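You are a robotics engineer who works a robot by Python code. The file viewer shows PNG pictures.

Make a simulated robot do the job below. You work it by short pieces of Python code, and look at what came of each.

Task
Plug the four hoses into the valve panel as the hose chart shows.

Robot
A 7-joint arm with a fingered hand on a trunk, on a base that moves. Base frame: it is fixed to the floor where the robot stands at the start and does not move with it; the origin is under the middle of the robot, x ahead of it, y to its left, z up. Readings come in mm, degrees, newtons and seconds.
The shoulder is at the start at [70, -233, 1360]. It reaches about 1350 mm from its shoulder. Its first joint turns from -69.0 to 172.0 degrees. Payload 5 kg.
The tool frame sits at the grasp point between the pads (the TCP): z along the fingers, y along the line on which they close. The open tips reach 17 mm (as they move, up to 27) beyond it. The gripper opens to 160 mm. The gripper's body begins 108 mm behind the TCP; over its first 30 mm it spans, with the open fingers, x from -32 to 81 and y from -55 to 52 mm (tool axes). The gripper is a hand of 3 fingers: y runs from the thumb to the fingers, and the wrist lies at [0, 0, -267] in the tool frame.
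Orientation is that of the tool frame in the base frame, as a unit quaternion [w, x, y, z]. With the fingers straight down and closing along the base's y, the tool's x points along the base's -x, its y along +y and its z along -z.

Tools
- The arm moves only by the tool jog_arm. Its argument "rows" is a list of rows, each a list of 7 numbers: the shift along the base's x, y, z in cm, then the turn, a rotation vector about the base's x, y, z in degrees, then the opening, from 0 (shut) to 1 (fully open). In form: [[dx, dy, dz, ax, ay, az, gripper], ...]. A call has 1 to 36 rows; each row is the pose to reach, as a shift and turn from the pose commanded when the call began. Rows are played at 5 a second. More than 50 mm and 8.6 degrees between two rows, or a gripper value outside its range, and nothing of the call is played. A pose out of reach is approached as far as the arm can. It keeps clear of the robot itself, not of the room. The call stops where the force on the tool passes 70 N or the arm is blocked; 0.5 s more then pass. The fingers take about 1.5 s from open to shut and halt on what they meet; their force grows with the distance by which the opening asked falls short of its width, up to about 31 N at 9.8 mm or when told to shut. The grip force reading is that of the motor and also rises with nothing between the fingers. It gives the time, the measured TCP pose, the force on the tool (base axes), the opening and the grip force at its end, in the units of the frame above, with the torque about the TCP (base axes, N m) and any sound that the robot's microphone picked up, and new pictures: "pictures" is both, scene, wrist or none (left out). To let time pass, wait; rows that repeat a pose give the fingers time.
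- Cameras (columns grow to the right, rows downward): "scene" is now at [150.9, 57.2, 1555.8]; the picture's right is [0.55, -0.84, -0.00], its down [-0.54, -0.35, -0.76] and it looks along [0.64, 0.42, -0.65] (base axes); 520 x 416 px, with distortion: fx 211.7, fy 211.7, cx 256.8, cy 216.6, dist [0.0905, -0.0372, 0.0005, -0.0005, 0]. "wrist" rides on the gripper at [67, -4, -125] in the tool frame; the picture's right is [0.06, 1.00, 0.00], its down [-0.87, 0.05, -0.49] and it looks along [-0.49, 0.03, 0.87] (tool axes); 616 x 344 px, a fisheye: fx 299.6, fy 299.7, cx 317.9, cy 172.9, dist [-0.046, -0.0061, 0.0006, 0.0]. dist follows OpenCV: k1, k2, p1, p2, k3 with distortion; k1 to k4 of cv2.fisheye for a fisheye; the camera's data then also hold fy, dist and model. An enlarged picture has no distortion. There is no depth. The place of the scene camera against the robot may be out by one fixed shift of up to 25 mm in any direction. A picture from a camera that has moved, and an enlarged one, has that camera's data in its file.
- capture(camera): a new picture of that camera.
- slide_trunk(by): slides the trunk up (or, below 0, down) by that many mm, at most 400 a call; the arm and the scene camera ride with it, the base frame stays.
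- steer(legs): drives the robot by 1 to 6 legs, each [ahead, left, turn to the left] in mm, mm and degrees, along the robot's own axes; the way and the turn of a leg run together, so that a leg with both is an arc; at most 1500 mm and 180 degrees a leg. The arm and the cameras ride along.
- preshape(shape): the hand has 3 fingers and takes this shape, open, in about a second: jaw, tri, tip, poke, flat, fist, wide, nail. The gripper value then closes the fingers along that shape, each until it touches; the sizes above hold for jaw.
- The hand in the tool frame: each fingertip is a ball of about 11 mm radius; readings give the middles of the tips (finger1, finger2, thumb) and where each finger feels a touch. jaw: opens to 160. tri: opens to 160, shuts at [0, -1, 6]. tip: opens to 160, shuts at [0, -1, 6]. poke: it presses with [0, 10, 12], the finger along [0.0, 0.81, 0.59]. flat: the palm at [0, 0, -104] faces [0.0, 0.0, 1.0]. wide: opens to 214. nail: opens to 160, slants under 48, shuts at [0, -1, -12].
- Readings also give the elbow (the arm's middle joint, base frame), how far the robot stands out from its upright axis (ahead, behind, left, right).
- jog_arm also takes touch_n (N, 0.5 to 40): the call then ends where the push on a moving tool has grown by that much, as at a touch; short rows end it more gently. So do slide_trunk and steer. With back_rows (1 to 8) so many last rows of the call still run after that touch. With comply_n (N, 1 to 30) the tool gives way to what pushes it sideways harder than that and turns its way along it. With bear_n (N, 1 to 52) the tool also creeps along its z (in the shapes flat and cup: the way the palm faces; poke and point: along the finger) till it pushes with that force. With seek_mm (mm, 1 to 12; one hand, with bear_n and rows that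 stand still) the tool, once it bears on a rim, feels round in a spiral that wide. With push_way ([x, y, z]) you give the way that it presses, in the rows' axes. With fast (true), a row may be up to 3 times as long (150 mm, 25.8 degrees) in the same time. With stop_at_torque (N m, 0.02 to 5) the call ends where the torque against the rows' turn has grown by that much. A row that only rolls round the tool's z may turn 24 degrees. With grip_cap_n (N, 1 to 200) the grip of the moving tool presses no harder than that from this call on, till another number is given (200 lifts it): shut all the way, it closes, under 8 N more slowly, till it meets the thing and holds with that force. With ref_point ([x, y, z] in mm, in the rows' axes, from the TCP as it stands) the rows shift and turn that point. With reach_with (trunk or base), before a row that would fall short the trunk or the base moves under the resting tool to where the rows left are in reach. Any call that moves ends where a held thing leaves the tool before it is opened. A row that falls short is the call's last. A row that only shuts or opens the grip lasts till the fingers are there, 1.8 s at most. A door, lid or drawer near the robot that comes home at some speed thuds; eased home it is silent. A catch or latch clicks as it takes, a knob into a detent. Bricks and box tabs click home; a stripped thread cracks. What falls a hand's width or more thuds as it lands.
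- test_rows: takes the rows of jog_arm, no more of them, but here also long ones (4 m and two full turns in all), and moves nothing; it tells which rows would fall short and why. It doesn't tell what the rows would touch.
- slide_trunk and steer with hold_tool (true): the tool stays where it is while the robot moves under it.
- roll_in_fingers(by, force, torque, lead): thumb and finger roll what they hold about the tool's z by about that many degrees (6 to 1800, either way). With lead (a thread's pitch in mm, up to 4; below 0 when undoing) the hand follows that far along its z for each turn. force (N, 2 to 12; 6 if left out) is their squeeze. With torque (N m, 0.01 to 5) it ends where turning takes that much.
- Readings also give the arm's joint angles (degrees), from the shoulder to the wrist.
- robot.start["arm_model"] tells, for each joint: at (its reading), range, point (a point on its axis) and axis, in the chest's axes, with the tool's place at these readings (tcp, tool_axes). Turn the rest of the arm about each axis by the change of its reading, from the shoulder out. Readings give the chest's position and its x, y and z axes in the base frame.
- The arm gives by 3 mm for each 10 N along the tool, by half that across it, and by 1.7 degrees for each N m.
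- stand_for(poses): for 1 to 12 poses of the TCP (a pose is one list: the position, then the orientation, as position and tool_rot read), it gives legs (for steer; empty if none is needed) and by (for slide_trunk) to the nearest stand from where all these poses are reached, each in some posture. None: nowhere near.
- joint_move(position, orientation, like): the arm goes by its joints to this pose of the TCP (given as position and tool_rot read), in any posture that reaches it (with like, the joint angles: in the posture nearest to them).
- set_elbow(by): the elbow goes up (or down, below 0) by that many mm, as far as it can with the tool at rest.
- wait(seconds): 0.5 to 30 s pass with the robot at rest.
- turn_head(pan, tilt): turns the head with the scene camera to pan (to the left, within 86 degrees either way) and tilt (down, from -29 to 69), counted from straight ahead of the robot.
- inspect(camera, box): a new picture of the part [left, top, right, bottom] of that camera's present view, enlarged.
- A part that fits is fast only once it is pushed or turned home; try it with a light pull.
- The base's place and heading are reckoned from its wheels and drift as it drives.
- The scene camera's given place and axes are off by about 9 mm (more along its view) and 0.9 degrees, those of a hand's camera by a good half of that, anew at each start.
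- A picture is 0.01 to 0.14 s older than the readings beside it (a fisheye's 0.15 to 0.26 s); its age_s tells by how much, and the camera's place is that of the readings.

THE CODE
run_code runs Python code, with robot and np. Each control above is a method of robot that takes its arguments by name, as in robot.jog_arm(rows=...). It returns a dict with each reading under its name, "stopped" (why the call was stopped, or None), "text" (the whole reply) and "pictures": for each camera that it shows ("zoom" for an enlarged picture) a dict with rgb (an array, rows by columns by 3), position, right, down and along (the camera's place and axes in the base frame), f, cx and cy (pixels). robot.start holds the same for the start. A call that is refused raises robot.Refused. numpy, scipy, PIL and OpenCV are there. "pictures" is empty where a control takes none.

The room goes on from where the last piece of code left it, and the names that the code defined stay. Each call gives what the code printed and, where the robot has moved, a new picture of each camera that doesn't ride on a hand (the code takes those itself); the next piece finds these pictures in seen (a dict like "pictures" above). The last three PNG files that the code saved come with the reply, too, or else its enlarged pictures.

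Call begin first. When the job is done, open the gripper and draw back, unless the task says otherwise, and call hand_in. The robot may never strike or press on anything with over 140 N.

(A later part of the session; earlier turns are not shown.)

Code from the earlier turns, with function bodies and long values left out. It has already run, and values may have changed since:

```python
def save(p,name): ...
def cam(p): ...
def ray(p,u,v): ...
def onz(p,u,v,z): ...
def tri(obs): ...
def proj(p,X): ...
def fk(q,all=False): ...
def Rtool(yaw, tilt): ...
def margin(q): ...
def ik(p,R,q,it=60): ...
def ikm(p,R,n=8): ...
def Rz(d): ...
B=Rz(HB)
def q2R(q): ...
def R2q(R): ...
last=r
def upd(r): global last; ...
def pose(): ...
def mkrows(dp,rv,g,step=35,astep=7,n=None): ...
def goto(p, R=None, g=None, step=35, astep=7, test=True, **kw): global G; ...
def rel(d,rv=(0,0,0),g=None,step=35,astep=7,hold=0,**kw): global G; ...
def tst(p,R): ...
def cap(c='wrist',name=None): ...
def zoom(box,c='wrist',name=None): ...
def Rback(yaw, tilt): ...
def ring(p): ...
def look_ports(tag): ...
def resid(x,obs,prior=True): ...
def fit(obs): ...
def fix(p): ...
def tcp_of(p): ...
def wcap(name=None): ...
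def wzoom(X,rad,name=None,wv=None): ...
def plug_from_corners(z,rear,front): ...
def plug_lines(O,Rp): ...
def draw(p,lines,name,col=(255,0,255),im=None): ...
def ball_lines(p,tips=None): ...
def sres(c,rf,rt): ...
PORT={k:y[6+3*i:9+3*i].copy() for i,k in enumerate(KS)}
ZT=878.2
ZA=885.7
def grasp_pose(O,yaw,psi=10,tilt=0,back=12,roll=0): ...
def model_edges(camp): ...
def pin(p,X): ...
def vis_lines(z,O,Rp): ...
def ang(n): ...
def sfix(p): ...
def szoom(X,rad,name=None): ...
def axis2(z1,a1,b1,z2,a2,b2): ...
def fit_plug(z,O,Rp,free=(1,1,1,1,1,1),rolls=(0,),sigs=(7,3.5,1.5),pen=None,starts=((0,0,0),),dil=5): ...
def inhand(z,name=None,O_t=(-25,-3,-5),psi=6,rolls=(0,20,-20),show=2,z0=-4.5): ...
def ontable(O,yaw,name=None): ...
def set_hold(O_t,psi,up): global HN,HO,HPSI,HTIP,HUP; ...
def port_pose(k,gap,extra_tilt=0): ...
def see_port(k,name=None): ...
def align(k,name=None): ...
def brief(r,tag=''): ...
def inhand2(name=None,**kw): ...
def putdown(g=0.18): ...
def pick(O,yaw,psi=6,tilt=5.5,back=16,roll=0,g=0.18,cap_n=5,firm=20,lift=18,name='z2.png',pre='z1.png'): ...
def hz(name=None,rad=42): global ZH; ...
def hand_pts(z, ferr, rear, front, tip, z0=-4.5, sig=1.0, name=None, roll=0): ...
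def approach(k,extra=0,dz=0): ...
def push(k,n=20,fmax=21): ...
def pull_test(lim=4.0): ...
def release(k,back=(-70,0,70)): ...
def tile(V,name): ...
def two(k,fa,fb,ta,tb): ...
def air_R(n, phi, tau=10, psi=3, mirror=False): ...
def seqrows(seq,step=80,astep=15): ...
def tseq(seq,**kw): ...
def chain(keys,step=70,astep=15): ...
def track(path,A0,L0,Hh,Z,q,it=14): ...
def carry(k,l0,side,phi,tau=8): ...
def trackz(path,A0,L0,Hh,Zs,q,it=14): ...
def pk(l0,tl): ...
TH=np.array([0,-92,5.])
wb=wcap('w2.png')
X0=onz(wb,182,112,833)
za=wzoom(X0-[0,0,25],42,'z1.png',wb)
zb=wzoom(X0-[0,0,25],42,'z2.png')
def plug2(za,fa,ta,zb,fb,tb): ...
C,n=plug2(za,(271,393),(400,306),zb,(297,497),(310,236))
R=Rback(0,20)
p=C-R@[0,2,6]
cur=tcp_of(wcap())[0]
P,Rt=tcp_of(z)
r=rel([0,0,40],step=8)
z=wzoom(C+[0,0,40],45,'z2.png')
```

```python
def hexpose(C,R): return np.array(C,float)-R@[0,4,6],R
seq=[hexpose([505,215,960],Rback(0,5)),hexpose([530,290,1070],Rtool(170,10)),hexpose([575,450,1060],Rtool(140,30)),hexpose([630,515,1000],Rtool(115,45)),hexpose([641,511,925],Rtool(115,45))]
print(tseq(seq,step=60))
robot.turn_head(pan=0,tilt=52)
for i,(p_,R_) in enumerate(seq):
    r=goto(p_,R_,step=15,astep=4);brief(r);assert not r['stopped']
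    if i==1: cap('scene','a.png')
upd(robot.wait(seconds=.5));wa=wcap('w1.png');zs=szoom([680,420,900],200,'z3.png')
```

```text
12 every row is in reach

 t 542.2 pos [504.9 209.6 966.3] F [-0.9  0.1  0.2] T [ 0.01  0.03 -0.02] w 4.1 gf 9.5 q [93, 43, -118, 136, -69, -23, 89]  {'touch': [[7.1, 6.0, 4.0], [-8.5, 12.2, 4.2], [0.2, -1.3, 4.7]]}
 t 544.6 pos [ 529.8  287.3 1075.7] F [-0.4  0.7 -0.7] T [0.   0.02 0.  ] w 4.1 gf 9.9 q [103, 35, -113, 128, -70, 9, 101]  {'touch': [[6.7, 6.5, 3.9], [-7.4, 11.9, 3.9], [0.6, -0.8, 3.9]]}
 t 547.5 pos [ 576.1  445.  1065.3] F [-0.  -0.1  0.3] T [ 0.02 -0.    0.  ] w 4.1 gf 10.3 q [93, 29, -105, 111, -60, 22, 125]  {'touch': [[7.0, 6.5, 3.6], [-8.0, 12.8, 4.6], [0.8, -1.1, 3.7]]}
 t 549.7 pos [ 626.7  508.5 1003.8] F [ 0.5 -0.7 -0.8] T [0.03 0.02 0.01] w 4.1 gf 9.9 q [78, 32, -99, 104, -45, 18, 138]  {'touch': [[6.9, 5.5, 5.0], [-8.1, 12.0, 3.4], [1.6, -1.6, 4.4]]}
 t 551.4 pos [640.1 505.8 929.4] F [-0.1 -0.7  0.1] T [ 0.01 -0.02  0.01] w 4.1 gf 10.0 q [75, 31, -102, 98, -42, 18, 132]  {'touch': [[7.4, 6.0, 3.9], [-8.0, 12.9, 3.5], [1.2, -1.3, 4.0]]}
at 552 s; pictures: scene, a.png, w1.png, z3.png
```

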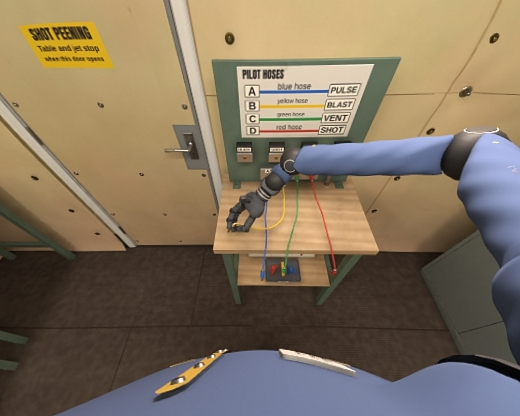

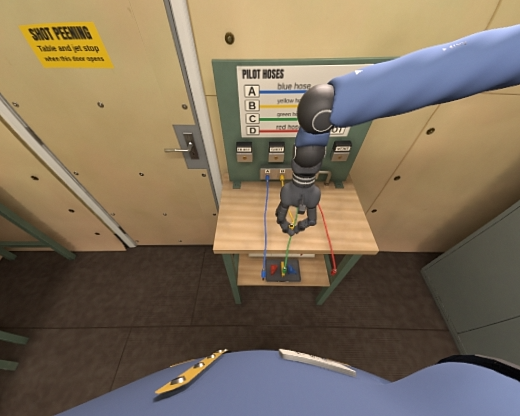

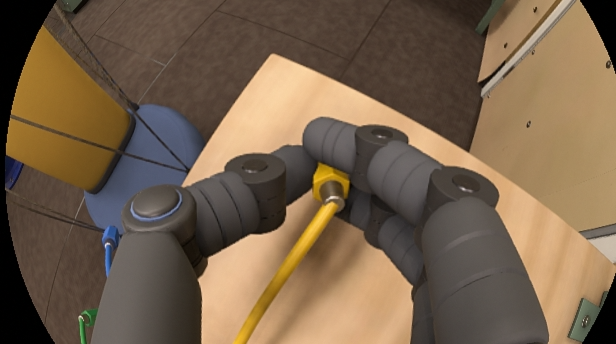

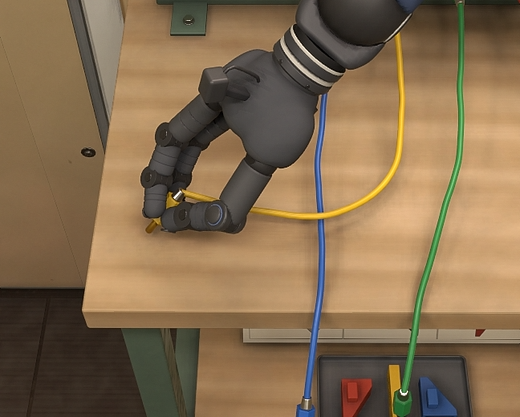

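```python
r=rel([8,-8,-8]);r=rel([0,0,-26],step=1.5,touch_n=2);brief(r)
r=rel([0,0,0],g=0.12,hold=3);r=rel([0,0,0],g=0.25,hold=3);brief(r);wa=wcap('w1.png')
r=rel([10,-25,70],step=10,touch_n=4);brief(r)
brief(goto([640,470,990],Rback(90,0),step=20)) if False else None
upd(robot.wait(seconds=1));wa=wcap('w2.png');zs=szoom([680,420,900],200,'z3.png')
```

```text
t 555.4 pos [646.9 498.8 907.8] F [-0.4 -0.6  0.6] T [-0.03 -0.    0.01] w 4.1 gf 10.6 q [74, 30, -102, 96, -42, 18, 130] STOP:stopped in row 12: the force on the tool changed by as much  {'touch': [[6.9, 6.0, 3.9], [-10.1, 11.8, 6.0], [1.3, -0.8, 4.1]]}
 t 559.1 pos [649.4 498.4 909.3] F [1.  0.5 3.3] T [ 0.07 -0.08  0.  ] w 40.7 gf 0.0 q [74, 30, -102, 96, -42, 18, 130]  {'touch': [None, [-21.1, 32.3, 18.0], None]}
 t 562.4 pos [657.1 473.8 977.9] F [-1.  -0.3 -0.3] T [0.01 0.01 0.01] w 39.1 gf 0.0 q [78, 34, -100, 100, -46, 21, 132]  {}
at 563 s; pictures: scene, w1.png, w2.png, z3.png
```

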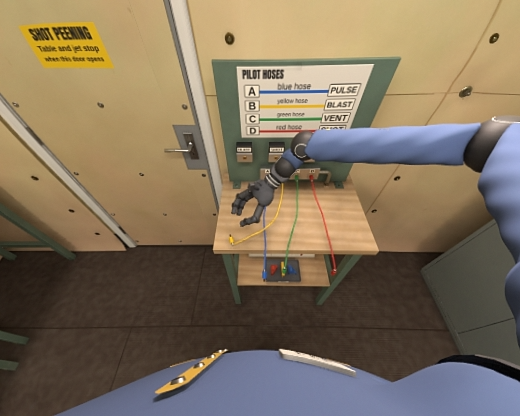

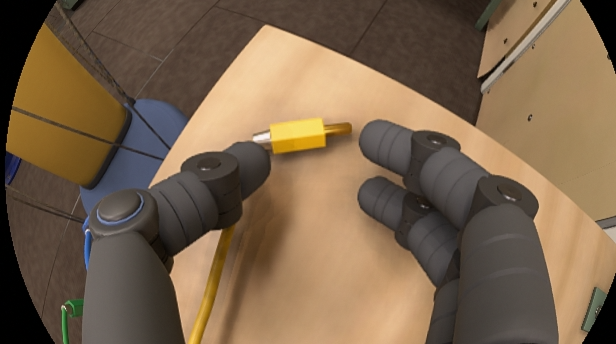

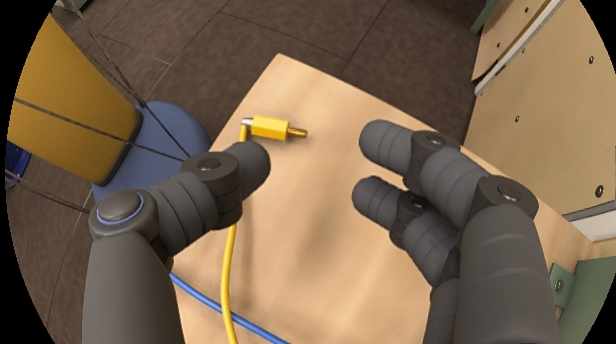

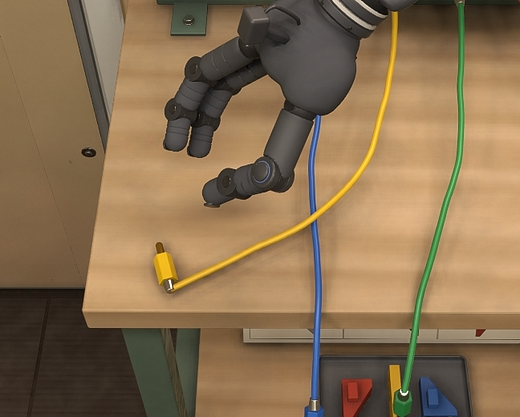

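```python
a_=onz(wa,289,130,ZA);b_=onz(wa,243,124,ZA);yw=ang((a_-b_)/np.linalg.norm(a_-b_))[0];print(a_,b_,yw,onz(wa,232,240,ZT+3),onz(wa,226,300,ZT+6))
brief(goto([630,490,1000],Rback(-30,0),step=20,astep=6))
upd(robot.preshape(shape='nail'));rel([0,0,0],g=0.18,hold=3)
brief(goto([a_[0]-14,a_[1],930],Rback(yw,0),step=20,astep=6));upd(robot.wait(seconds=.5))
wa=wcap('w1.png');O,yaw,cur=ontable(a_,yw,'z1.png')
```

```text
[613.47712013 520.36343603 885.7       ] [576.83780634 507.31300284 885.7       ] 19.6 [617.04369964 422.26421761 881.2       ] [635.51184797 378.69461483 884.2       ]
 t 565.9 pos [629.2 489.1 999.4] F [-0.2  0.   0.4] T [ 0.01 -0.   -0.02] w 39.1 gf 0.1 q [95, 11, -113, 108, -68, -2, 125]  {}
 t 572.1 pos [600.  519.5 930.2] F [-0.6 -0.1  0. ] T [-0.02 -0.02  0.01] w 29.1 gf 0.1 q [94, 5, -120, 106, -61, -4, 79]  {}
ontable 0.441 [615.2 517.3 885.7] [15.6  0. ]
at 573 s; pictures: scene, w1.png, z1.png
```

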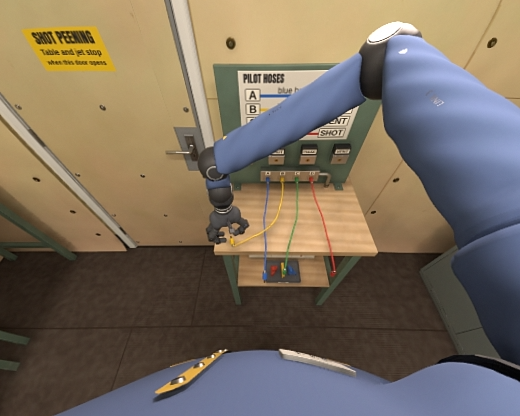

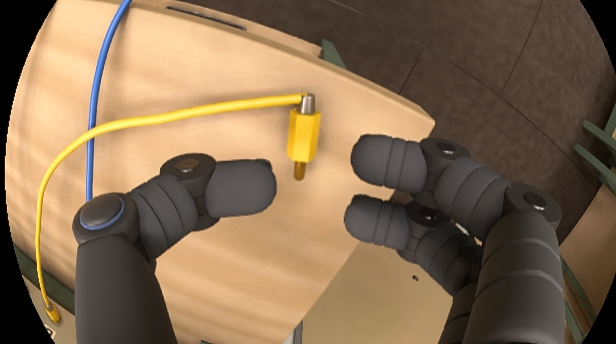

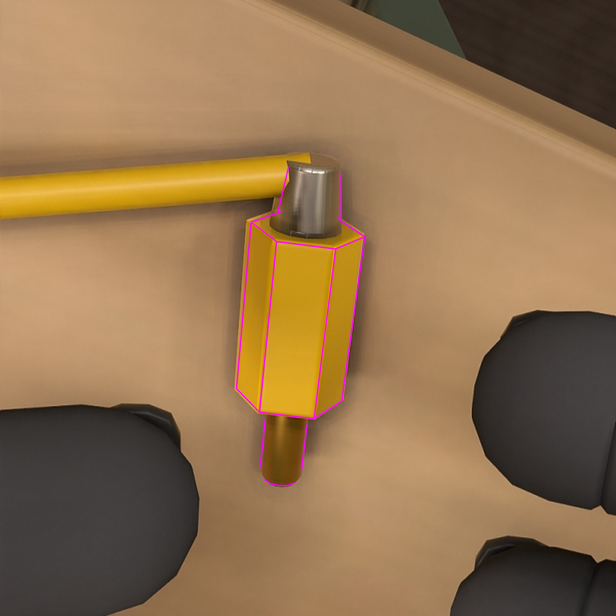

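```python
def pinch_front(O,yaw):
    p,R=grasp_pose(O,yaw,0,0,-3)
    goto(p+[0,0,18],R,g=0.18,step=15);upd(robot.wait(seconds=.5))
    O,yaw,cur=ontable(O,yaw,'z1.png');p,R=grasp_pose(O,yaw,0,0,-3)
    rel([p[0]-cur[0],p[1]-cur[1],p[2]+6-cur[2]],step=10)
    r=rel([0,0,-12],step=1.5,touch_n=2.5);brief(r,'touch');assert r['stopped']
    rel([0,0,0],hold=2,bear_n=2)
    r=rel([0,0,0],g=0,hold=4,bear_n=2,grip_cap_n=5);brief(r,'shut')
    return O,yaw
O,yaw=pinch_front(O,yaw);z=hz('z2.png',50)
rel([0,0,5],step=2.5)
Fe=np.array([600,497,ZA]);y2=58
O2=Fe+38*Rz(y2)[:,0];p,R=grasp_pose(O2,y2,0,0,-3)
brief(goto(p+[0,0,6],R,step=6,astep=4));z=hz('z3.png',50)
r=rel([0,0,-10],step=1.5,touch_n=2);brief(r)
rel([0,0,0],hold=2,bear_n=2)
rel([0,0,0],g=0.18,hold=3);rel([0,0,35],step=8);upd(robot.wait(seconds=1.5));wa=wcap('w1.png')
```

```text
ontable 0.447 [615.8 519.5 885.7] [15.6  0. ]
touch t 576.3 pos [604.8 516.  878.5] F [ 0.2  0.6 -0.1] T [0.01 0.02 0.02] w 29.3 gf 0.0 q [90, 5, -122, 103, -59, -6, 80] STOP:stopped in row 5: the force on the tool changed by as much a {'touch': [None, [-17.5, 18.6, -0.5], None]}
shut t 578.6 pos [605.6 514.8 877.8] F [-0.1  0.5  1.3] T [-0.03  0.04 -0.04] w 12.5 gf 3.7 q [90, 5, -122, 103, -59, -6, 80]  {'touch': [[14.6, 9.6, -6.5], [-8.4, 9.1, -9.6], [0.7, -8.9, -9.1]]}
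 t 582.3 pos [613.  519.9 882.9] F [-0.8  0.4 -0.3] T [0.01 0.02 0.01] w 6.5 gf 4.8 q [94, 2, -127, 102, -53, -3, 40]  {'touch': [[13.2, 4.8, -6.6], [-16.0, 4.5, -5.1], [4.4, -8.5, -4.7]]}
 t 583.5 pos [613.3 520.3 882.8] F [0.  0.5 1.2] T [0.03 0.   0.  ] w 6.5 gf 4.7 q [94, 2, -127, 102, -53, -3, 40] STOP:stopped in row 2: the force on the tool changed by as much a {'touch': [[13.1, 4.5, -5.3], [-15.9, 5.0, -5.9], [5.5, -9.0, -5.2]]}
at 589 s; pictures: scene, z2.png, z3.png, w1.png
```

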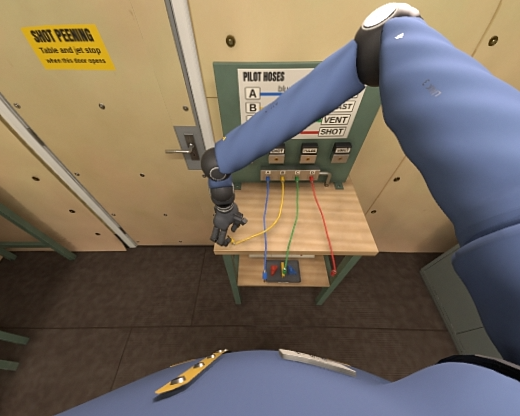

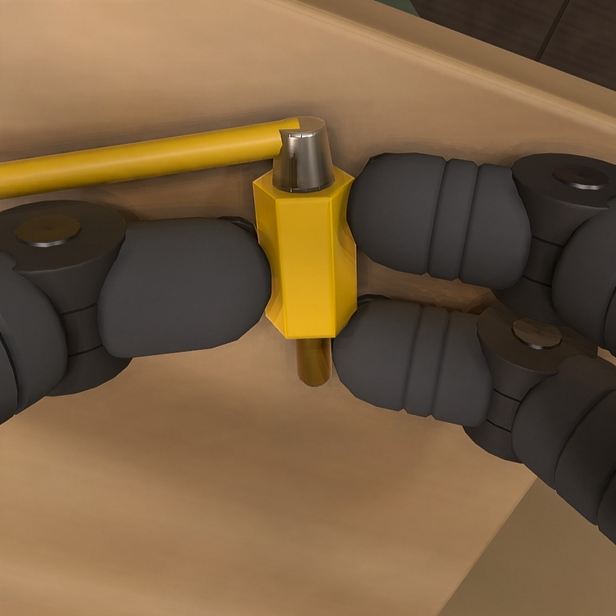

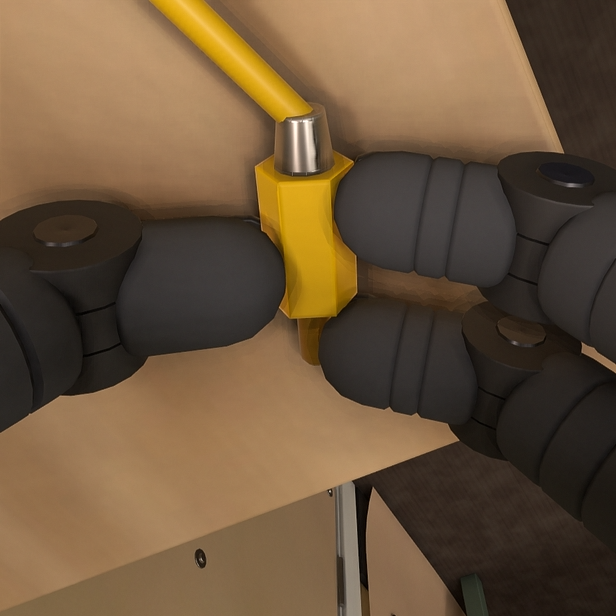

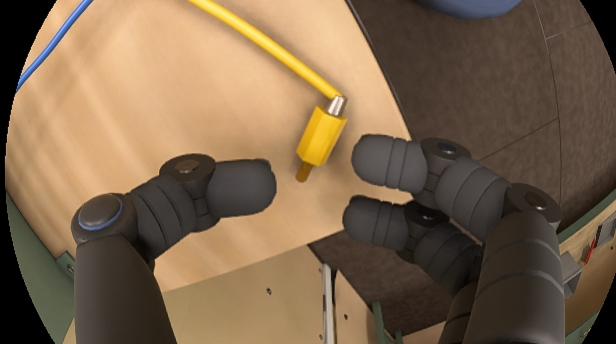

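```python
a_=onz(wa,312,158,ZA);b_=onz(wa,341,99,ZA);yw=ang((a_-b_)/np.linalg.norm(a_-b_))[0]
O,yaw,cur=ontable(a_,yw,'z1.png');p,R=grasp_pose(O,yaw,7,5.5,14.3)
print('R nail',p+R@[20,19,0],'edge',onz(wa,375,70,ZT),onz(wa,410,140,ZT))
H=pick(O,yaw,psi=7,back=14.3,tilt=5.5)
```

```text
ontable 0.424 [616.  525.8 885.7] [37.2  0. ]
R nail [567.96195452 509.85801398 878.27371496] edge [563.01327778 499.91003911 878.2       ] [561.3866287  546.89364745 878.2       ]
ontable 0.434 [616.5 525.3 885.7] [37.2  0. ]
ontable 0.430 [617.9 526.1 885.7] [37.2  0. ]
touch t 595.1 pos [597.3 510.6 880.5] F [ 0.6 -0.4  1.8] T [0.   0.02 0.01] w 27.7 gf 0.1 q [92, 6, -125, 108, -52, -13, 54] STOP:stopped in row 6: the force on the tool changed by as much a {'touch': [[21.1, 18.4, -2.1], None, None]}
  O_tool [-25.3  -2.8  -2.9] err [-0.8 -0.3] 0.421
touch t 598.3 pos [596.1 510.5 879.5] F [-1.2  0.3  3.1] T [-0.02  0.07 -0.03] w 29.1 gf 0.0 q [92, 6, -125, 108, -53, -13, 54] STOP:stopped in row 5: the force on the tool changed by as much a {'touch': [[20.8, 17.9, -2.3], None, None]}
  O_tool [-23.3  -3.4  -3.1] err [-2.9 -0.5] 0.418
touch t 601.4 pos [593.4 510.5 881.6] F [0.3 0.2 1.1] T [-0.02  0.04  0.  ] w 29.0 gf 0.1 q [92, 6, -125, 108, -53, -13, 54] STOP:stopped in row 4: the force on the tool changed by as much a {'touch': [[20.8, 18.9, -0.9], None, None]}
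  O_tool [-25.   -4.8  -3. ] err [-0.7 -0.4] 0.426
shut t 605.0 pos [594.5 511.5 881.1] F [-0.  -0.5  3.2] T [ 0.03  0.02 -0.02] w 9.4 gf 4.6 q [92, 6, -125, 108, -53, -13, 54]  {'touch': [[14.3, 5.9, -8.6], [-13.0, 6.2, -7.0], [-1.3, -8.8, -8.4]]}
lift t 609.0 pos [594.5 511.5 897.7] F [ 0.8 -1.   0.3] T [ 0.04 -0.01  0.03] w 4.0 gf 20.2 q [93, 6, -124, 109, -54, -12, 55]  {'touch': [[10.4, 3.9, -5.7], [-11.7, 6.1, -4.4], [-4.9, -8.1, -3.5]]}
[[15.4, 12.1, -11.4], [-14.7, 13.7, -11.2], [0.0, -15.5, -12.9]]
 score 0.266 O_tool [-25.3  -2.9  -2.8] psi 5.8 up -5.7 yaw,pitch [38.2  0.1] tip [624.9 534.9 902.2]
 score 0.264 O_tool [-25.2  -2.9  -2.9] psi 5.2 up -5.6 yaw,pitch [38.8  0.2] tip [624.7 534.9 902.3]
at 609 s; pictures: scene, z1.png, z2.png
```

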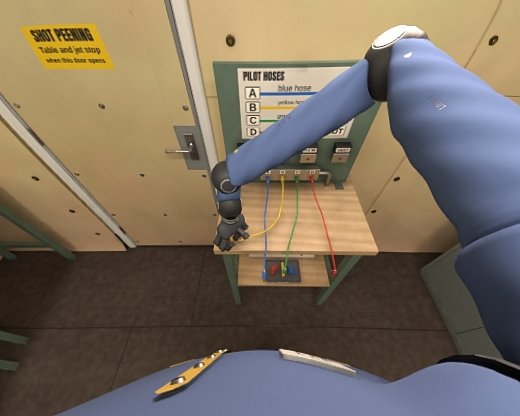

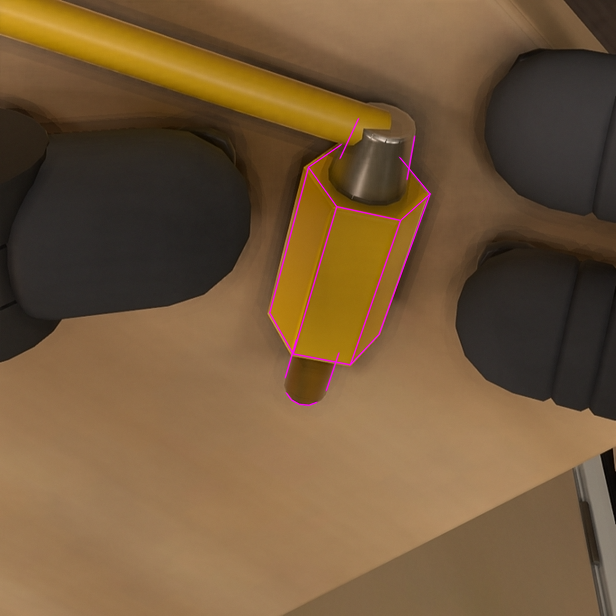

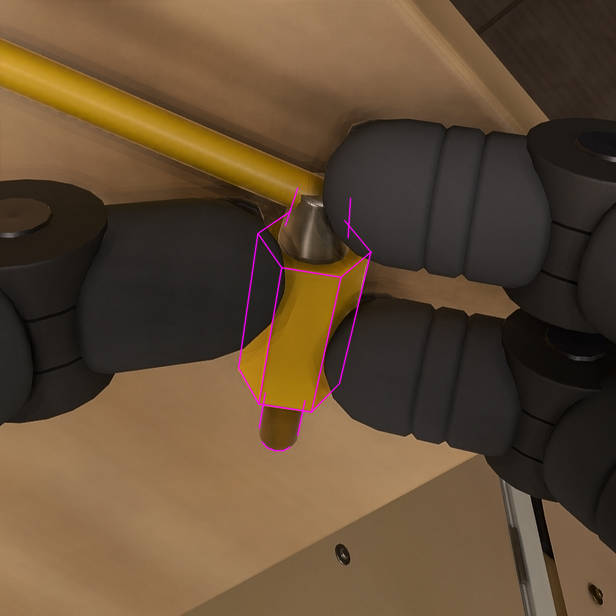

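```python
set_hold([-25.8,-2.9,-2.0],5.5,-5.7)
brief(goto([630,520,970],Rback(48,6),step=12,astep=3))
brief(goto([740,510,1040],Rback(32,6),step=12,astep=3));cap('scene','a.png')
p,R=port_pose('BLAST',35)
brief(goto(p,R,step=10,astep=3));upd(robot.wait(seconds=1))
robot.turn_head(pan=0,tilt=48)
wa=wcap('w1.png');z=hz('z1.png')
```

```text
t 613.5 pos [627.3 518.1 968.7] F [-0.6  0.   0.1] T [-0.02  0.01 -0.01] w 4.0 gf 20.3 q [99, 8, -121, 109, -56, -5, 51]  {'touch': [[9.4, 4.0, -6.2], [-12.0, 7.0, -4.1], [-3.6, -7.8, -4.9]]}
 t 616.4 pos [ 743.1  510.3 1040.2] F [-0.3  0.5  0.4] T [ 0.01 -0.    0.05] w 3.9 gf 19.8 q [103, 9, -118, 99, -60, 3, 57]  {'touch': [[9.8, 4.0, -5.9], [-11.3, 5.9, -4.7], [-4.5, -7.8, -4.8]]}
 t 619.8 pos [ 846.7  462.4 1050.1] F [-0.1  0.   0.5] T [ 0.02 -0.02 -0.01] w 3.9 gf 19.7 q [102, 10, -117, 86, -64, 8, 71]  {'touch': [[10.7, 4.6, -5.8], [-12.1, 5.5, -4.5], [-3.9, -7.5, -5.4]]}
at 622 s; pictures: scene, a.png, w1.png, z1.png
```

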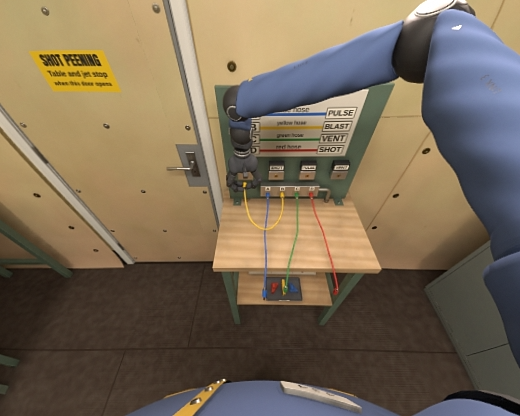

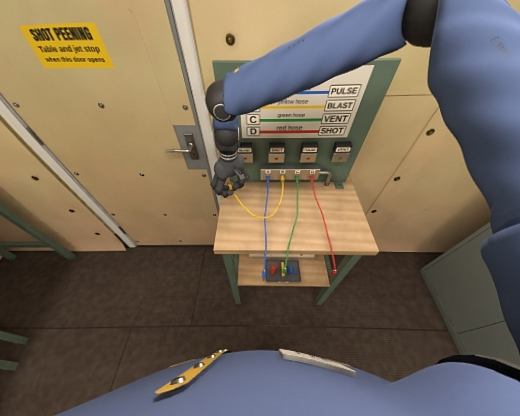

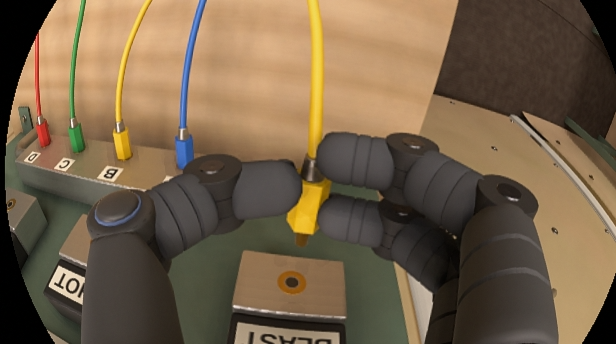

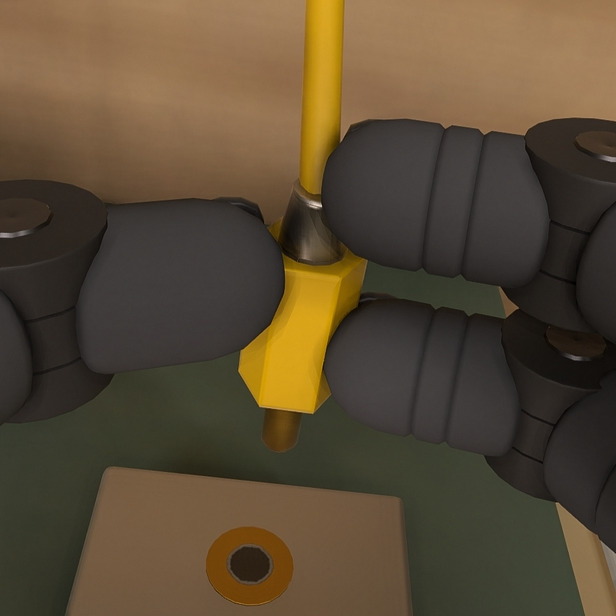

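```python
v=hand_pts(z,(313,204),(312,274),(288,409),(279,452),name='z1.png',z0=-4.2);set_hold(v[:3],v[3],v[4])
def push(k,n=22,fmax=21):
    adj=np.zeros(3)
    for i in range(n):
        r=rel(np.array([1.0,0,0])+adj,hold=3);F=B.T@np.array(r['force']);P,Rt=pose()
        adj=np.r_[0,np.clip(np.sign(F[1:])*np.maximum(np.abs(F[1:])-1.0,0)*0.3,-.5,.5)]
        dep=(B.T@(P+Rt@HTIP))[0]-PORT[k][0]
        print(i,'depth %.1f'%dep,F.round(1),r['grip_width'],r['grasp_force'],r.get('heard',''),r['stopped'] or '')
        if r.get('heard') or F[0]<-fmax or r['stopped'] or dep>19.5 or np.abs(F[1:]).max()>7: break
    brief(last);return r
approach('BLAST',extra=0,dz=-0.3)
```

```text
O [-26.6  -2.6  -1.7] psi,up [ 3.8 -5.6] res [ 1.8 -0.3 -2.2  0.2 -0.1  0.1  0.6 -0.   0.2]
port seen [ 924.7  459.6 1057.2] tip [ 894.5  461.  1054.3] axis [-0.5  0. ]
port seen [ 924.7  460.5 1057.5] tip [ 905.7  460.  1057.2] axis [-0.5  0. ]
[18.9  0.5  0.3]
near t 627.0 pos [ 878.2  462.6 1052.9] F [ 0.4 -0.6  0.7] T [ 0.02 -0.05  0.04] w 3.9 gf 19.9 q [101, 8, -117, 80, -65, 10, 69]  {'touch': [[9.8, 3.5, -6.5], [-12.0, 6.0, -4.6], [-3.9, -8.0, -5.2]]}
enter t 629.4 pos [ 887.4  461.2 1052.5] F [ 0.8  0.1 -1.6] T [ 0.01  0.06 -0.02] w 3.9 gf 19.5 q [101, 8, -117, 78, -65, 10, 68] STOP:stopped in row 9: the force on the tool changed by as much a {'touch': [[9.3, 3.1, -6.1], [-11.8, 5.8, -3.5], [-3.9, -8.8, -5.3]]}
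 t 629.9 pos [ 887.3  461.2 1052.5] F [ 0.4  0.1 -1.4] T [-0.01  0.06  0.03] w 3.9 gf 19.9 q [101, 8, -117, 78, -65, 10, 68]  {'touch': [[9.7, 3.4, -6.6], [-12.0, 5.9, -3.7], [-3.6, -8.1, -5.2]]}
depth 4.6 5.0
at 630 s; pictures: scene, z1.png, z2.png, z3.png
```

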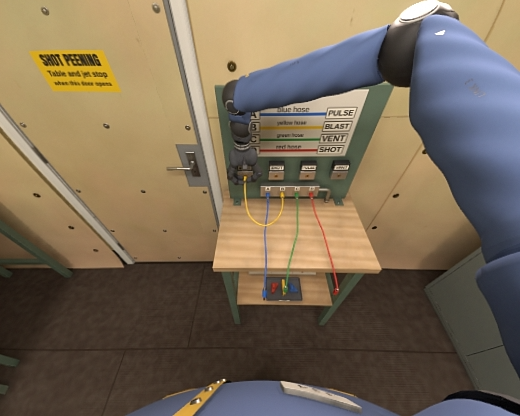

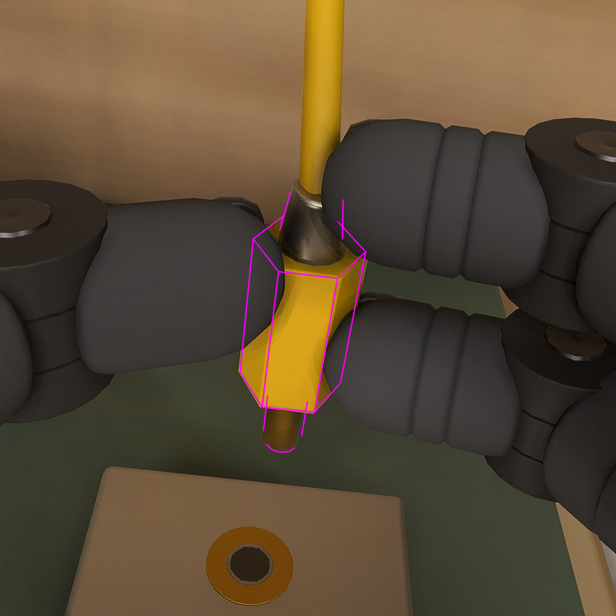

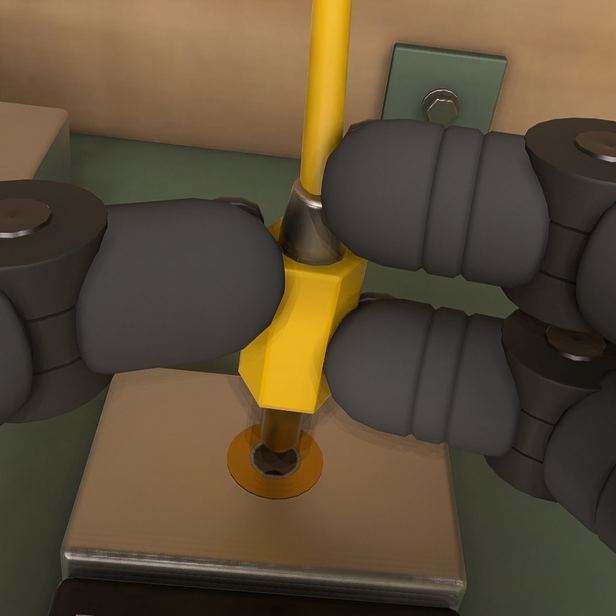

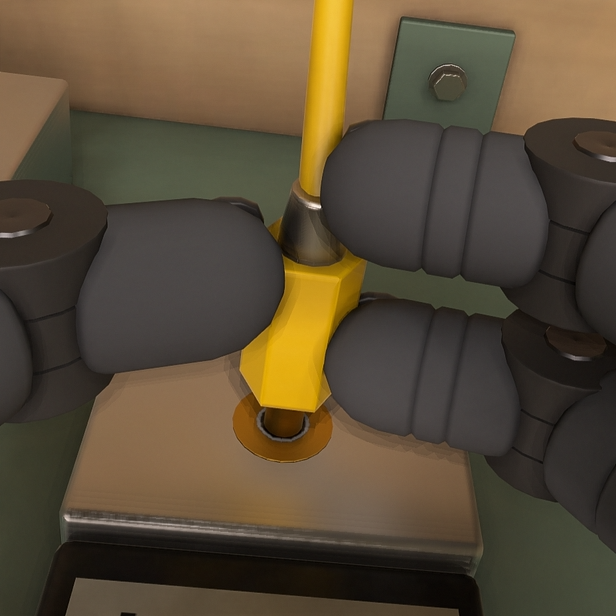

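```python
def finish(k,back=(-90,0,110)):
    r=push(k);z=hz('z2.png')
    if r.get('heard'):
        r=rel([1.0,0,0],hold=2);brief(r)
        if pull_test(): release(k,back=back);return True
    print('NOT FINISHED')
rel([0,0,-0.4]);finish('BLAST')
```

```text
0 depth 4.9 [-0.7 -0.1 -0.2] 3.9 20.0  
1 depth 5.5 [-3.7  0.6 -1.4] 3.9 20.2  
2 depth 7.9 [-4.9 -0.6  0.1] 3.9 20.3  
3 depth 9.1 [-2.9  0.3 -1.6] 3.9 19.5  
4 depth 8.3 [-4.  -0.6 -0.8] 3.9 20.0  
5 depth 8.8 [-2.4  0.6 -0.3] 3.9 19.9  
6 depth 11.5 [-4.3  0.7 -0.2] 3.9 20.4  
7 depth 11.7 [-6.4 -0.1 -0.4] 3.9 19.6  
8 depth 11.1 [-8.2  0.3 -1.4] 3.9 20.0  
9 depth 11.5 [-9.5  0.8 -0.2] 3.9 20.2  
10 depth 13.9 [-11.5  -0.5  -0.7] 3.9 20.1  
11 depth 14.4 [-12.2  -0.4   0.1] 3.9 20.0  
12 depth 15.4 [-9.4 -0.5  1.1] 4.0 20.2  
13 depth 18.4 [-9.6 -0.3  0.3] 4.0 20.1 snap 
 t 642.7 pos [ 900.7  462.7 1050.7] F [-9.6 -0.3  0.3] T [-0.01 -0.05  0.03] w 4.0 gf 20.1 q [100, 7, -118, 76, -65, 11, 66]  {'touch': [[11.5, 4.4, -7.3], [-12.1, 5.9, -4.5], [-4.1, -8.2, -4.7]], 'heard': 'snap'}
 t 643.4 pos [ 901.   462.6 1050.9] F [-10.5   0.6  -0.2] T [ 0.02 -0.07  0.  ] w 4.0 gf 20.5 q [100, 7, -118, 76, -65, 11, 66]  {'touch': [[10.9, 3.2, -6.7], [-11.7, 6.1, -5.5], [-3.4, -7.9, -4.5]]}
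pull 901.0 [-8.3  0.6 -0.6]  
pull 901.0 [-5.7  0.8 -0.2]  
pull 900.9 [-1.6  0.4 -0.8]  
pull 900.9 [1.8 0.9 0.6]  
pull 900.6 [6.  0.8 0.6]  
 t 649.2 pos [ 898.9  463.6 1051.7] F [ 0.3 -0.2  1.3] T [-0.01 -0.03  0.  ] w 27.2 gf 0.0 q [101, 7, -117, 76, -65, 11, 66]  {}
 t 650.6 pos [ 886.8  461.8 1074.4] F [ 0.2 -1.   0.7] T [ 0.01  0.01 -0.03] w 27.2 gf 0.0 q [102, 8, -116, 79, -66, 11, 68]  {}
at 653 s; pictures: scene, z2.png, w1.png, z1.png
```

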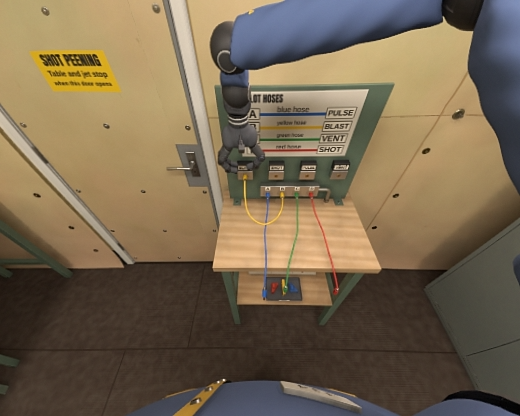

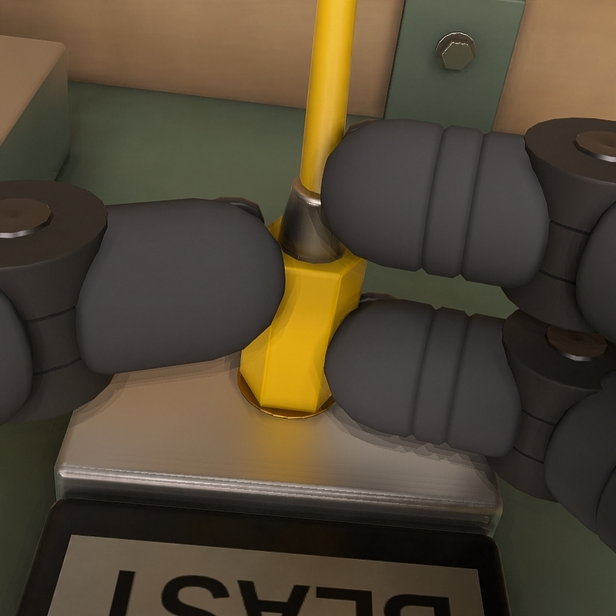

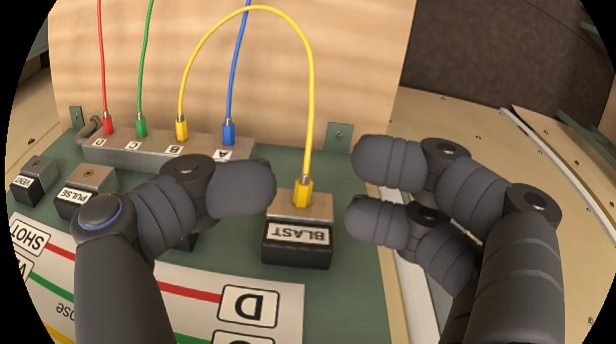

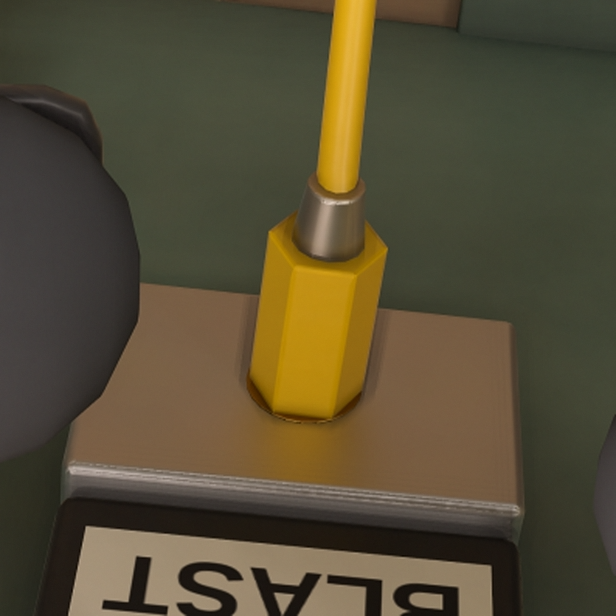

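```python
brief(goto([540,400,1060],Rback(0,10),step=30))
upd(robot.preshape(shape='jaw'));G=1.0
R=Rback(0,12);p=np.array([520,340,836.])-R@TH
print(tseq([(p+[0,0,90],R),(p,R),(p+[10,200,0],R)],step=40))
brief(goto(p+[0,0,90],R,step=25));upd(robot.wait(seconds=.5))
wa=wcap();draw(wa,[np.array([[520,340,900],[520,340,836]]),np.array([[497.8,380.2,829],[467.7,383,787.3]]),np.array([[495.5,297.2,843],[496.3,297.5,790.7]])],'w1.png')
```

```text
t 655.8 pos [ 541.   399.8 1061.2] F [-0.8  0.9 -0.1] T [ 0.06  0.03 -0.01] w 27.2 gf 0.0 q [104, 17, -114, 132, -71, -12, 112]  {}
13 every row is in reach

 t 658.5 pos [517.2 433.  930.7] F [ 0.1 -0.3 -0.1] T [0.   0.01 0.  ] w 158.7 gf 0.2 q [93, 10, -121, 126, -69, -26, 114]  {}
at 659 s; pictures: scene, w1.png
```

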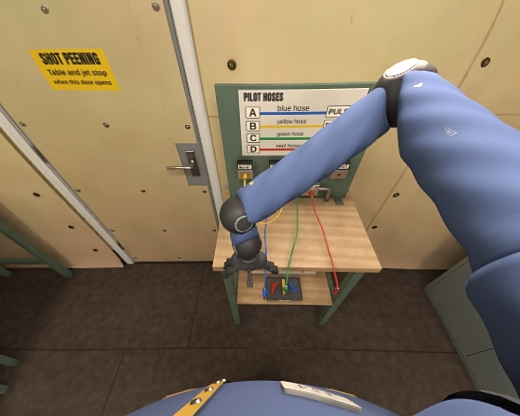

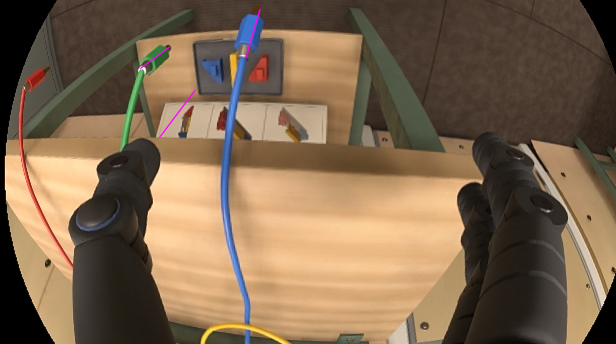

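```python
r=goto(p,R,step=12,touch_n=3);brief(r);assert not r['stopped']
r=rel([0,100,0],step=8,touch_n=4);brief(r);wa=wcap('w1.png');assert not r['stopped']
r=rel([0,90,0],step=8,touch_n=4);brief(r);wa=wcap('w2.png')
r=rel([-10,-15,0]);r=rel([0,0,110],step=15,touch_n=4)
brief(goto([500,400,1000],Rback(0,0),step=25));upd(robot.wait(seconds=1));wb=wcap('w3.png')
```

```text
t 663.0 pos [520.2 432.6 839.8] F [0.5 0.9 0.1] T [ 0.01 -0.    0.  ] w 158.7 gf 0.0 q [86, 10, -125, 120, -65, -32, 108]  {}
 t 667.5 pos [519.9 531.2 840. ] F [ 0.3 -0.4  0.3] T [ 0.02 -0.03  0.  ] w 158.8 gf 0.1 q [85, 0, -121, 113, -68, -28, 112]  {}
 t 672.3 pos [519.5 621.5 840.2] F [ 1.  -1.  -0.5] T [-0.02 -0.04  0.02] w 158.8 gf 0.0 q [83, -8, -118, 104, -70, -25, 112]  {}
 t 680.5 pos [499.9 396.7 999.3] F [-0.  -0.6 -0.6] T [-0.   -0.01  0.01] w 158.8 gf 0.0 q [100, 18, -117, 130, -66, -8, 108]  {}
at 681 s; pictures: scene, w1.png, w2.png, w3.png
```

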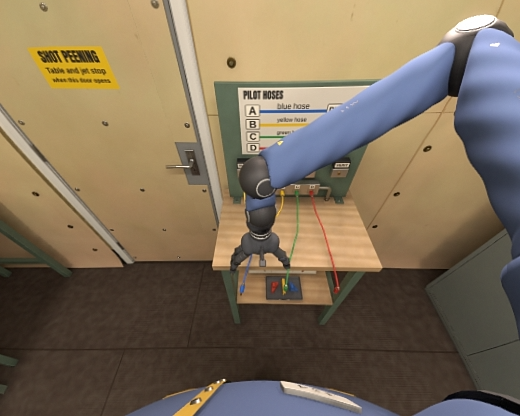

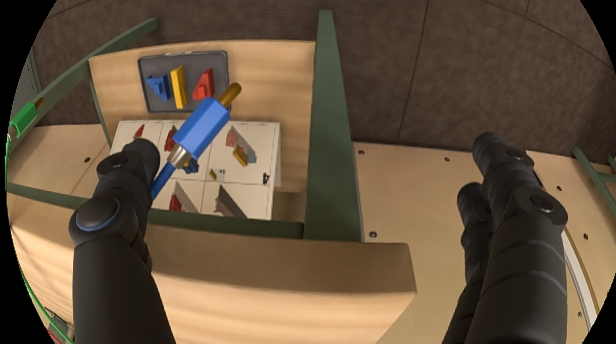

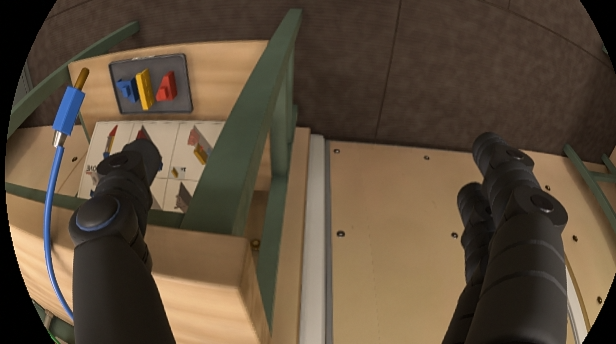

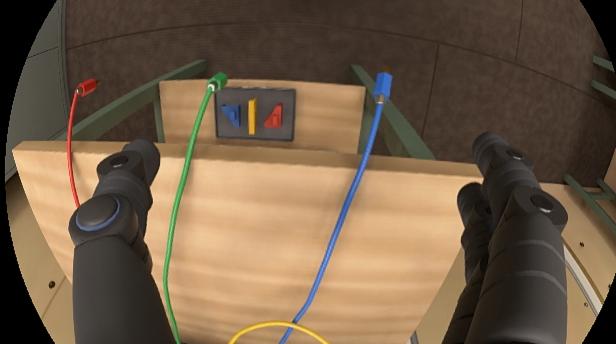

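```python
print(onz(wb,381,103,832),onz(wb,366,165,ZT+3))
R=Rback(0,3);p=np.array([532,425,812.])-R@TH
print(p,tseq([(p+[0,0,120],R),(p,R),(p+[0,130,0],R)],step=40))
brief(goto(p+[0,0,120],R,step=25))
r=goto(p,R,step=10,touch_n=3);brief(r);assert not r['stopped']
r=rel([0,60,0],step=8,touch_n=4);brief(r);wa=wcap('w1.png');assert not r['stopped']
r=rel([0,55,0],step=8,touch_n=4);brief(r);wa=wcap('w2.png')
r=rel([-5,-18,0]);r=rel([0,0,130],step=15,touch_n=4)
brief(goto([500,400,1000],Rback(0,0),step=25));upd(robot.wait(seconds=1));wb=wcap('w3.png')
```

```text
[508.47487177 465.13737977 832.        ] [553.81398238 448.20971018 881.2       ]
[531.73832022 517.         816.99314767] 11 every row is in reach

 t 683.1 pos [530.6 518.4 937.2] F [ 0.2 -0.6 -0.1] T [ 0.   -0.03 -0.01] w 158.8 gf 0.0 q [95, 4, -117, 116, -66, -10, 109]  {}
 t 688.4 pos [531.9 516.4 817.8] F [-0.1  0.2  0.9] T [ 0.03 -0.02 -0.03] w 158.8 gf 0.1 q [86, 4, -123, 108, -60, -18, 103]  {}
 t 691.3 pos [532.4 577.4 817.6] F [-0.1 -0.3  0.3] T [ 0.01 -0.02 -0.04] w 160.0 gf 0.1 q [85, -2, -121, 104, -62, -15, 104]  {}
 t 694.0 pos [531.9 631.1 817.2] F [ 0.2  0.5 -0.3] T [0.01 0.01 0.  ] w 160.0 gf 0.1 q [84, -7, -119, 98, -63, -13, 105]  {}
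 t 703.3 pos [499.6 401.5 998.9] F [ 1.  -0.5 -0.7] T [-0.02 -0.01  0.01] w 160.0 gf 0.0 q [99, 18, -113, 130, -69, -6, 109]  {}
at 704 s; pictures: scene, w1.png, w2.png, w3.png
```

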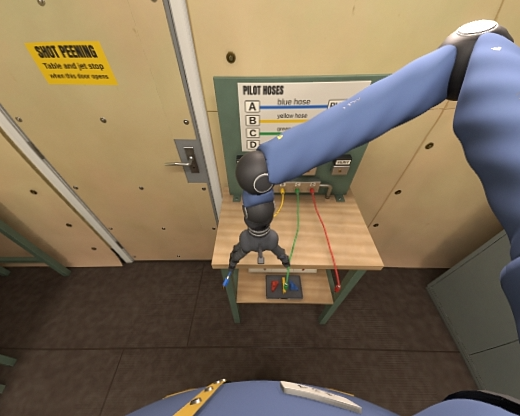

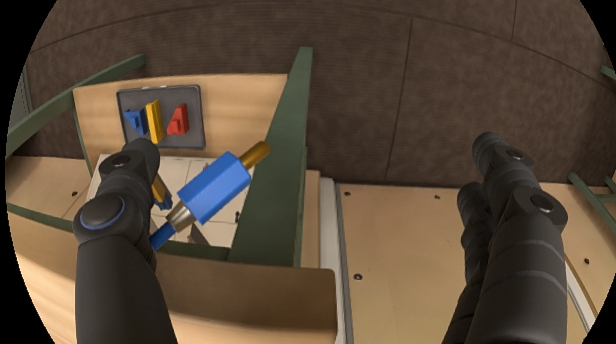

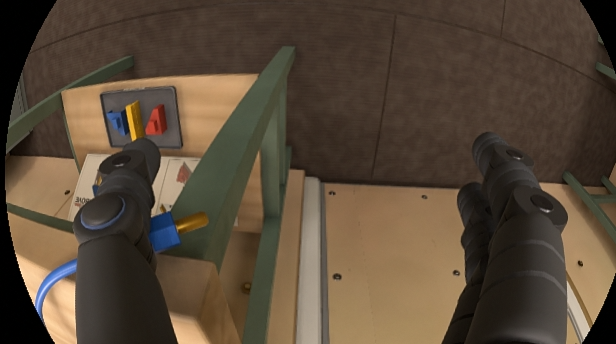

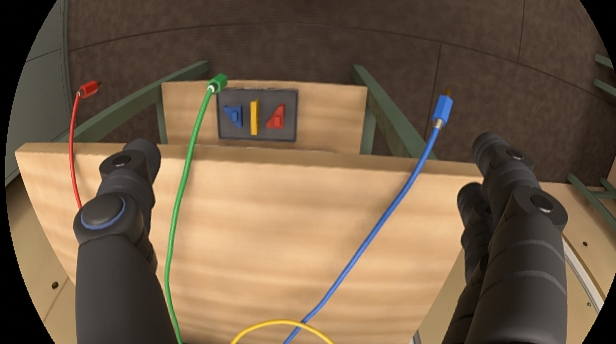

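```python
X0=onz(wb,211,88,843);print(X0)
za=wzoom(X0-[0,0,25],42,'z1.png',wb)
brief(goto([455,X0[1],890],Rback(0,15),g=0.3,step=25));upd(robot.wait(seconds=1))
zb=wzoom(X0-[0,0,25],42,'z2.png')
for ln in (45,35):
    seq=[hexpose([505,280,960],Rback(0,5)),hexpose([530,200,1070],Rtool(190,10)),hexpose([590,40,1060],Rtool(225,25)),hexpose([640,-20,1000],Rtool(250,ln)),hexpose([630,-25,905],Rtool(250,ln))]
    print(tseq(seq,step=60))
```

```text
[497.12108633 298.1697203  843.        ]
 t 706.3 pos [457.  298.4 889.9] F [0.1 0.5 0.6] T [0.   0.01 0.01] w 51.4 gf 7.3 q [88, 22, -128, 138, -70, -44, 113]  {}
13 every row is in reach

12 every row is in reach
at 707 s; pictures: scene, z1.png, z2.png
```

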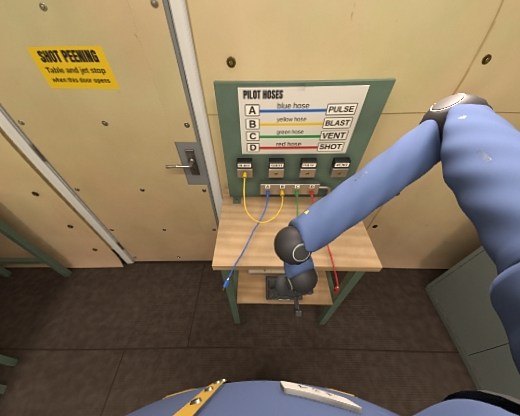

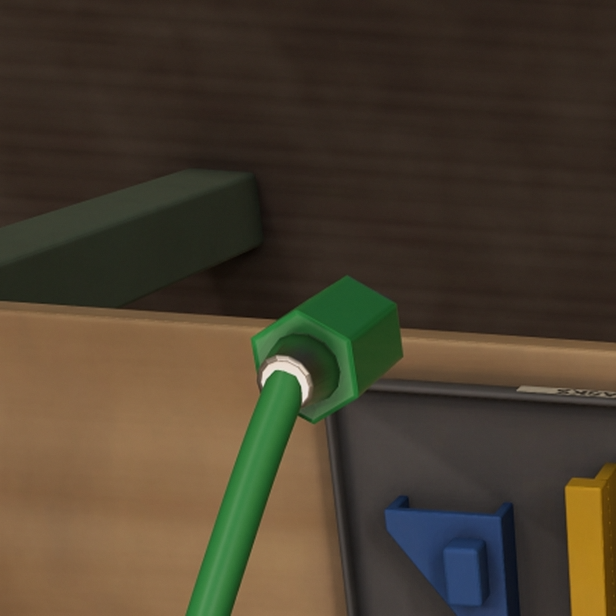

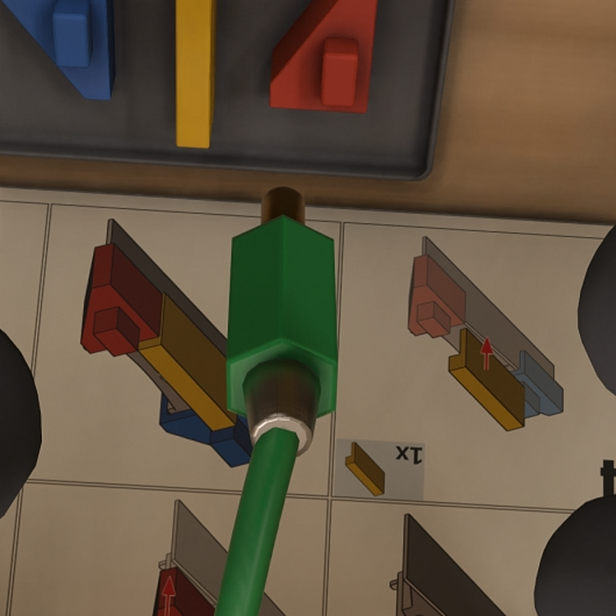

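```python
def pencil(C,tl=12,x=0.0):
    R=Rback(0,tl);p=C-R@[x,2,6]
    print(p,tseq([(p-[35,0,0],R),(p,R)],step=20))
    brief(goto(p-[38,0,-10],R,g=0.3,step=15));upd(robot.wait(seconds=.5));cur=tcp_of(wcap())[0]
    r=rel(p-cur,step=5,touch_n=3);upd(robot.wait(seconds=.5));z=wzoom(C,45)
    P,Rt=tcp_of(z);print(Rt.T@(C-P));draw(z,ball_lines(z)+[np.array([C+[0,0,24],C-[0,0,30]])],'z1.png')
    r=rel([0,0,0],g=0,hold=5,grip_cap_n=6)
    r=rel([0,0,0],g=0,hold=3,grip_cap_n=10);upd(robot.wait(seconds=.5));brief(last);print(last['fingertips'])
    r=rel([0,0,30],step=8);upd(robot.wait(seconds=.5));brief(last)
    z=wzoom(C+[0,0,30],45,'z2.png')
F,e=tri([(za,286,382),(zb,282,437)]);print(F,e)
pencil(F-[0,0,24])
```

```text
[499.51811096 295.89942628 840.04704869] [0.8, 0.8]
[498.27064082 293.89942628 821.91593429] 6 every row is in reach

 t 709.2 pos [458.4 294.6 832.9] F [0.7 0.5 0. ] T [-0.01 -0.01  0.02] w 47.7 gf 0.0 q [80, 27, -125, 131, -67, -43, 101]  {}
[1.14535538 0.77161336 6.19783936]
 t 716.8 pos [499.  293.9 821.1] F [ 0.7 -0.2  0.3] T [0.   0.02 0.  ] w 3.0 gf 10.1 q [80, 29, -124, 126, -64, -41, 94]  {'touch': [[8.3, 6.6, 8.3], [-8.1, 6.6, 5.0], [-0.6, -2.5, 3.8]]}
[[14.5, 10.7, 6.5], [-14.9, 10.5, 5.8], [-0.3, -12.9, 5.0]]
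 t 718.5 pos [498.1 294.1 852.2] F [-0.1  0.3  0.5] T [-0.02  0.    0.01] w 3.0 gf 10.1 q [83, 29, -122, 129, -66, -39, 97]  {'touch': [[8.1, 7.3, 6.6], [-7.9, 7.8, 5.2], [0.3, -1.6, 3.9]]}
at 719 s; pictures: scene, z1.png, z2.png
```

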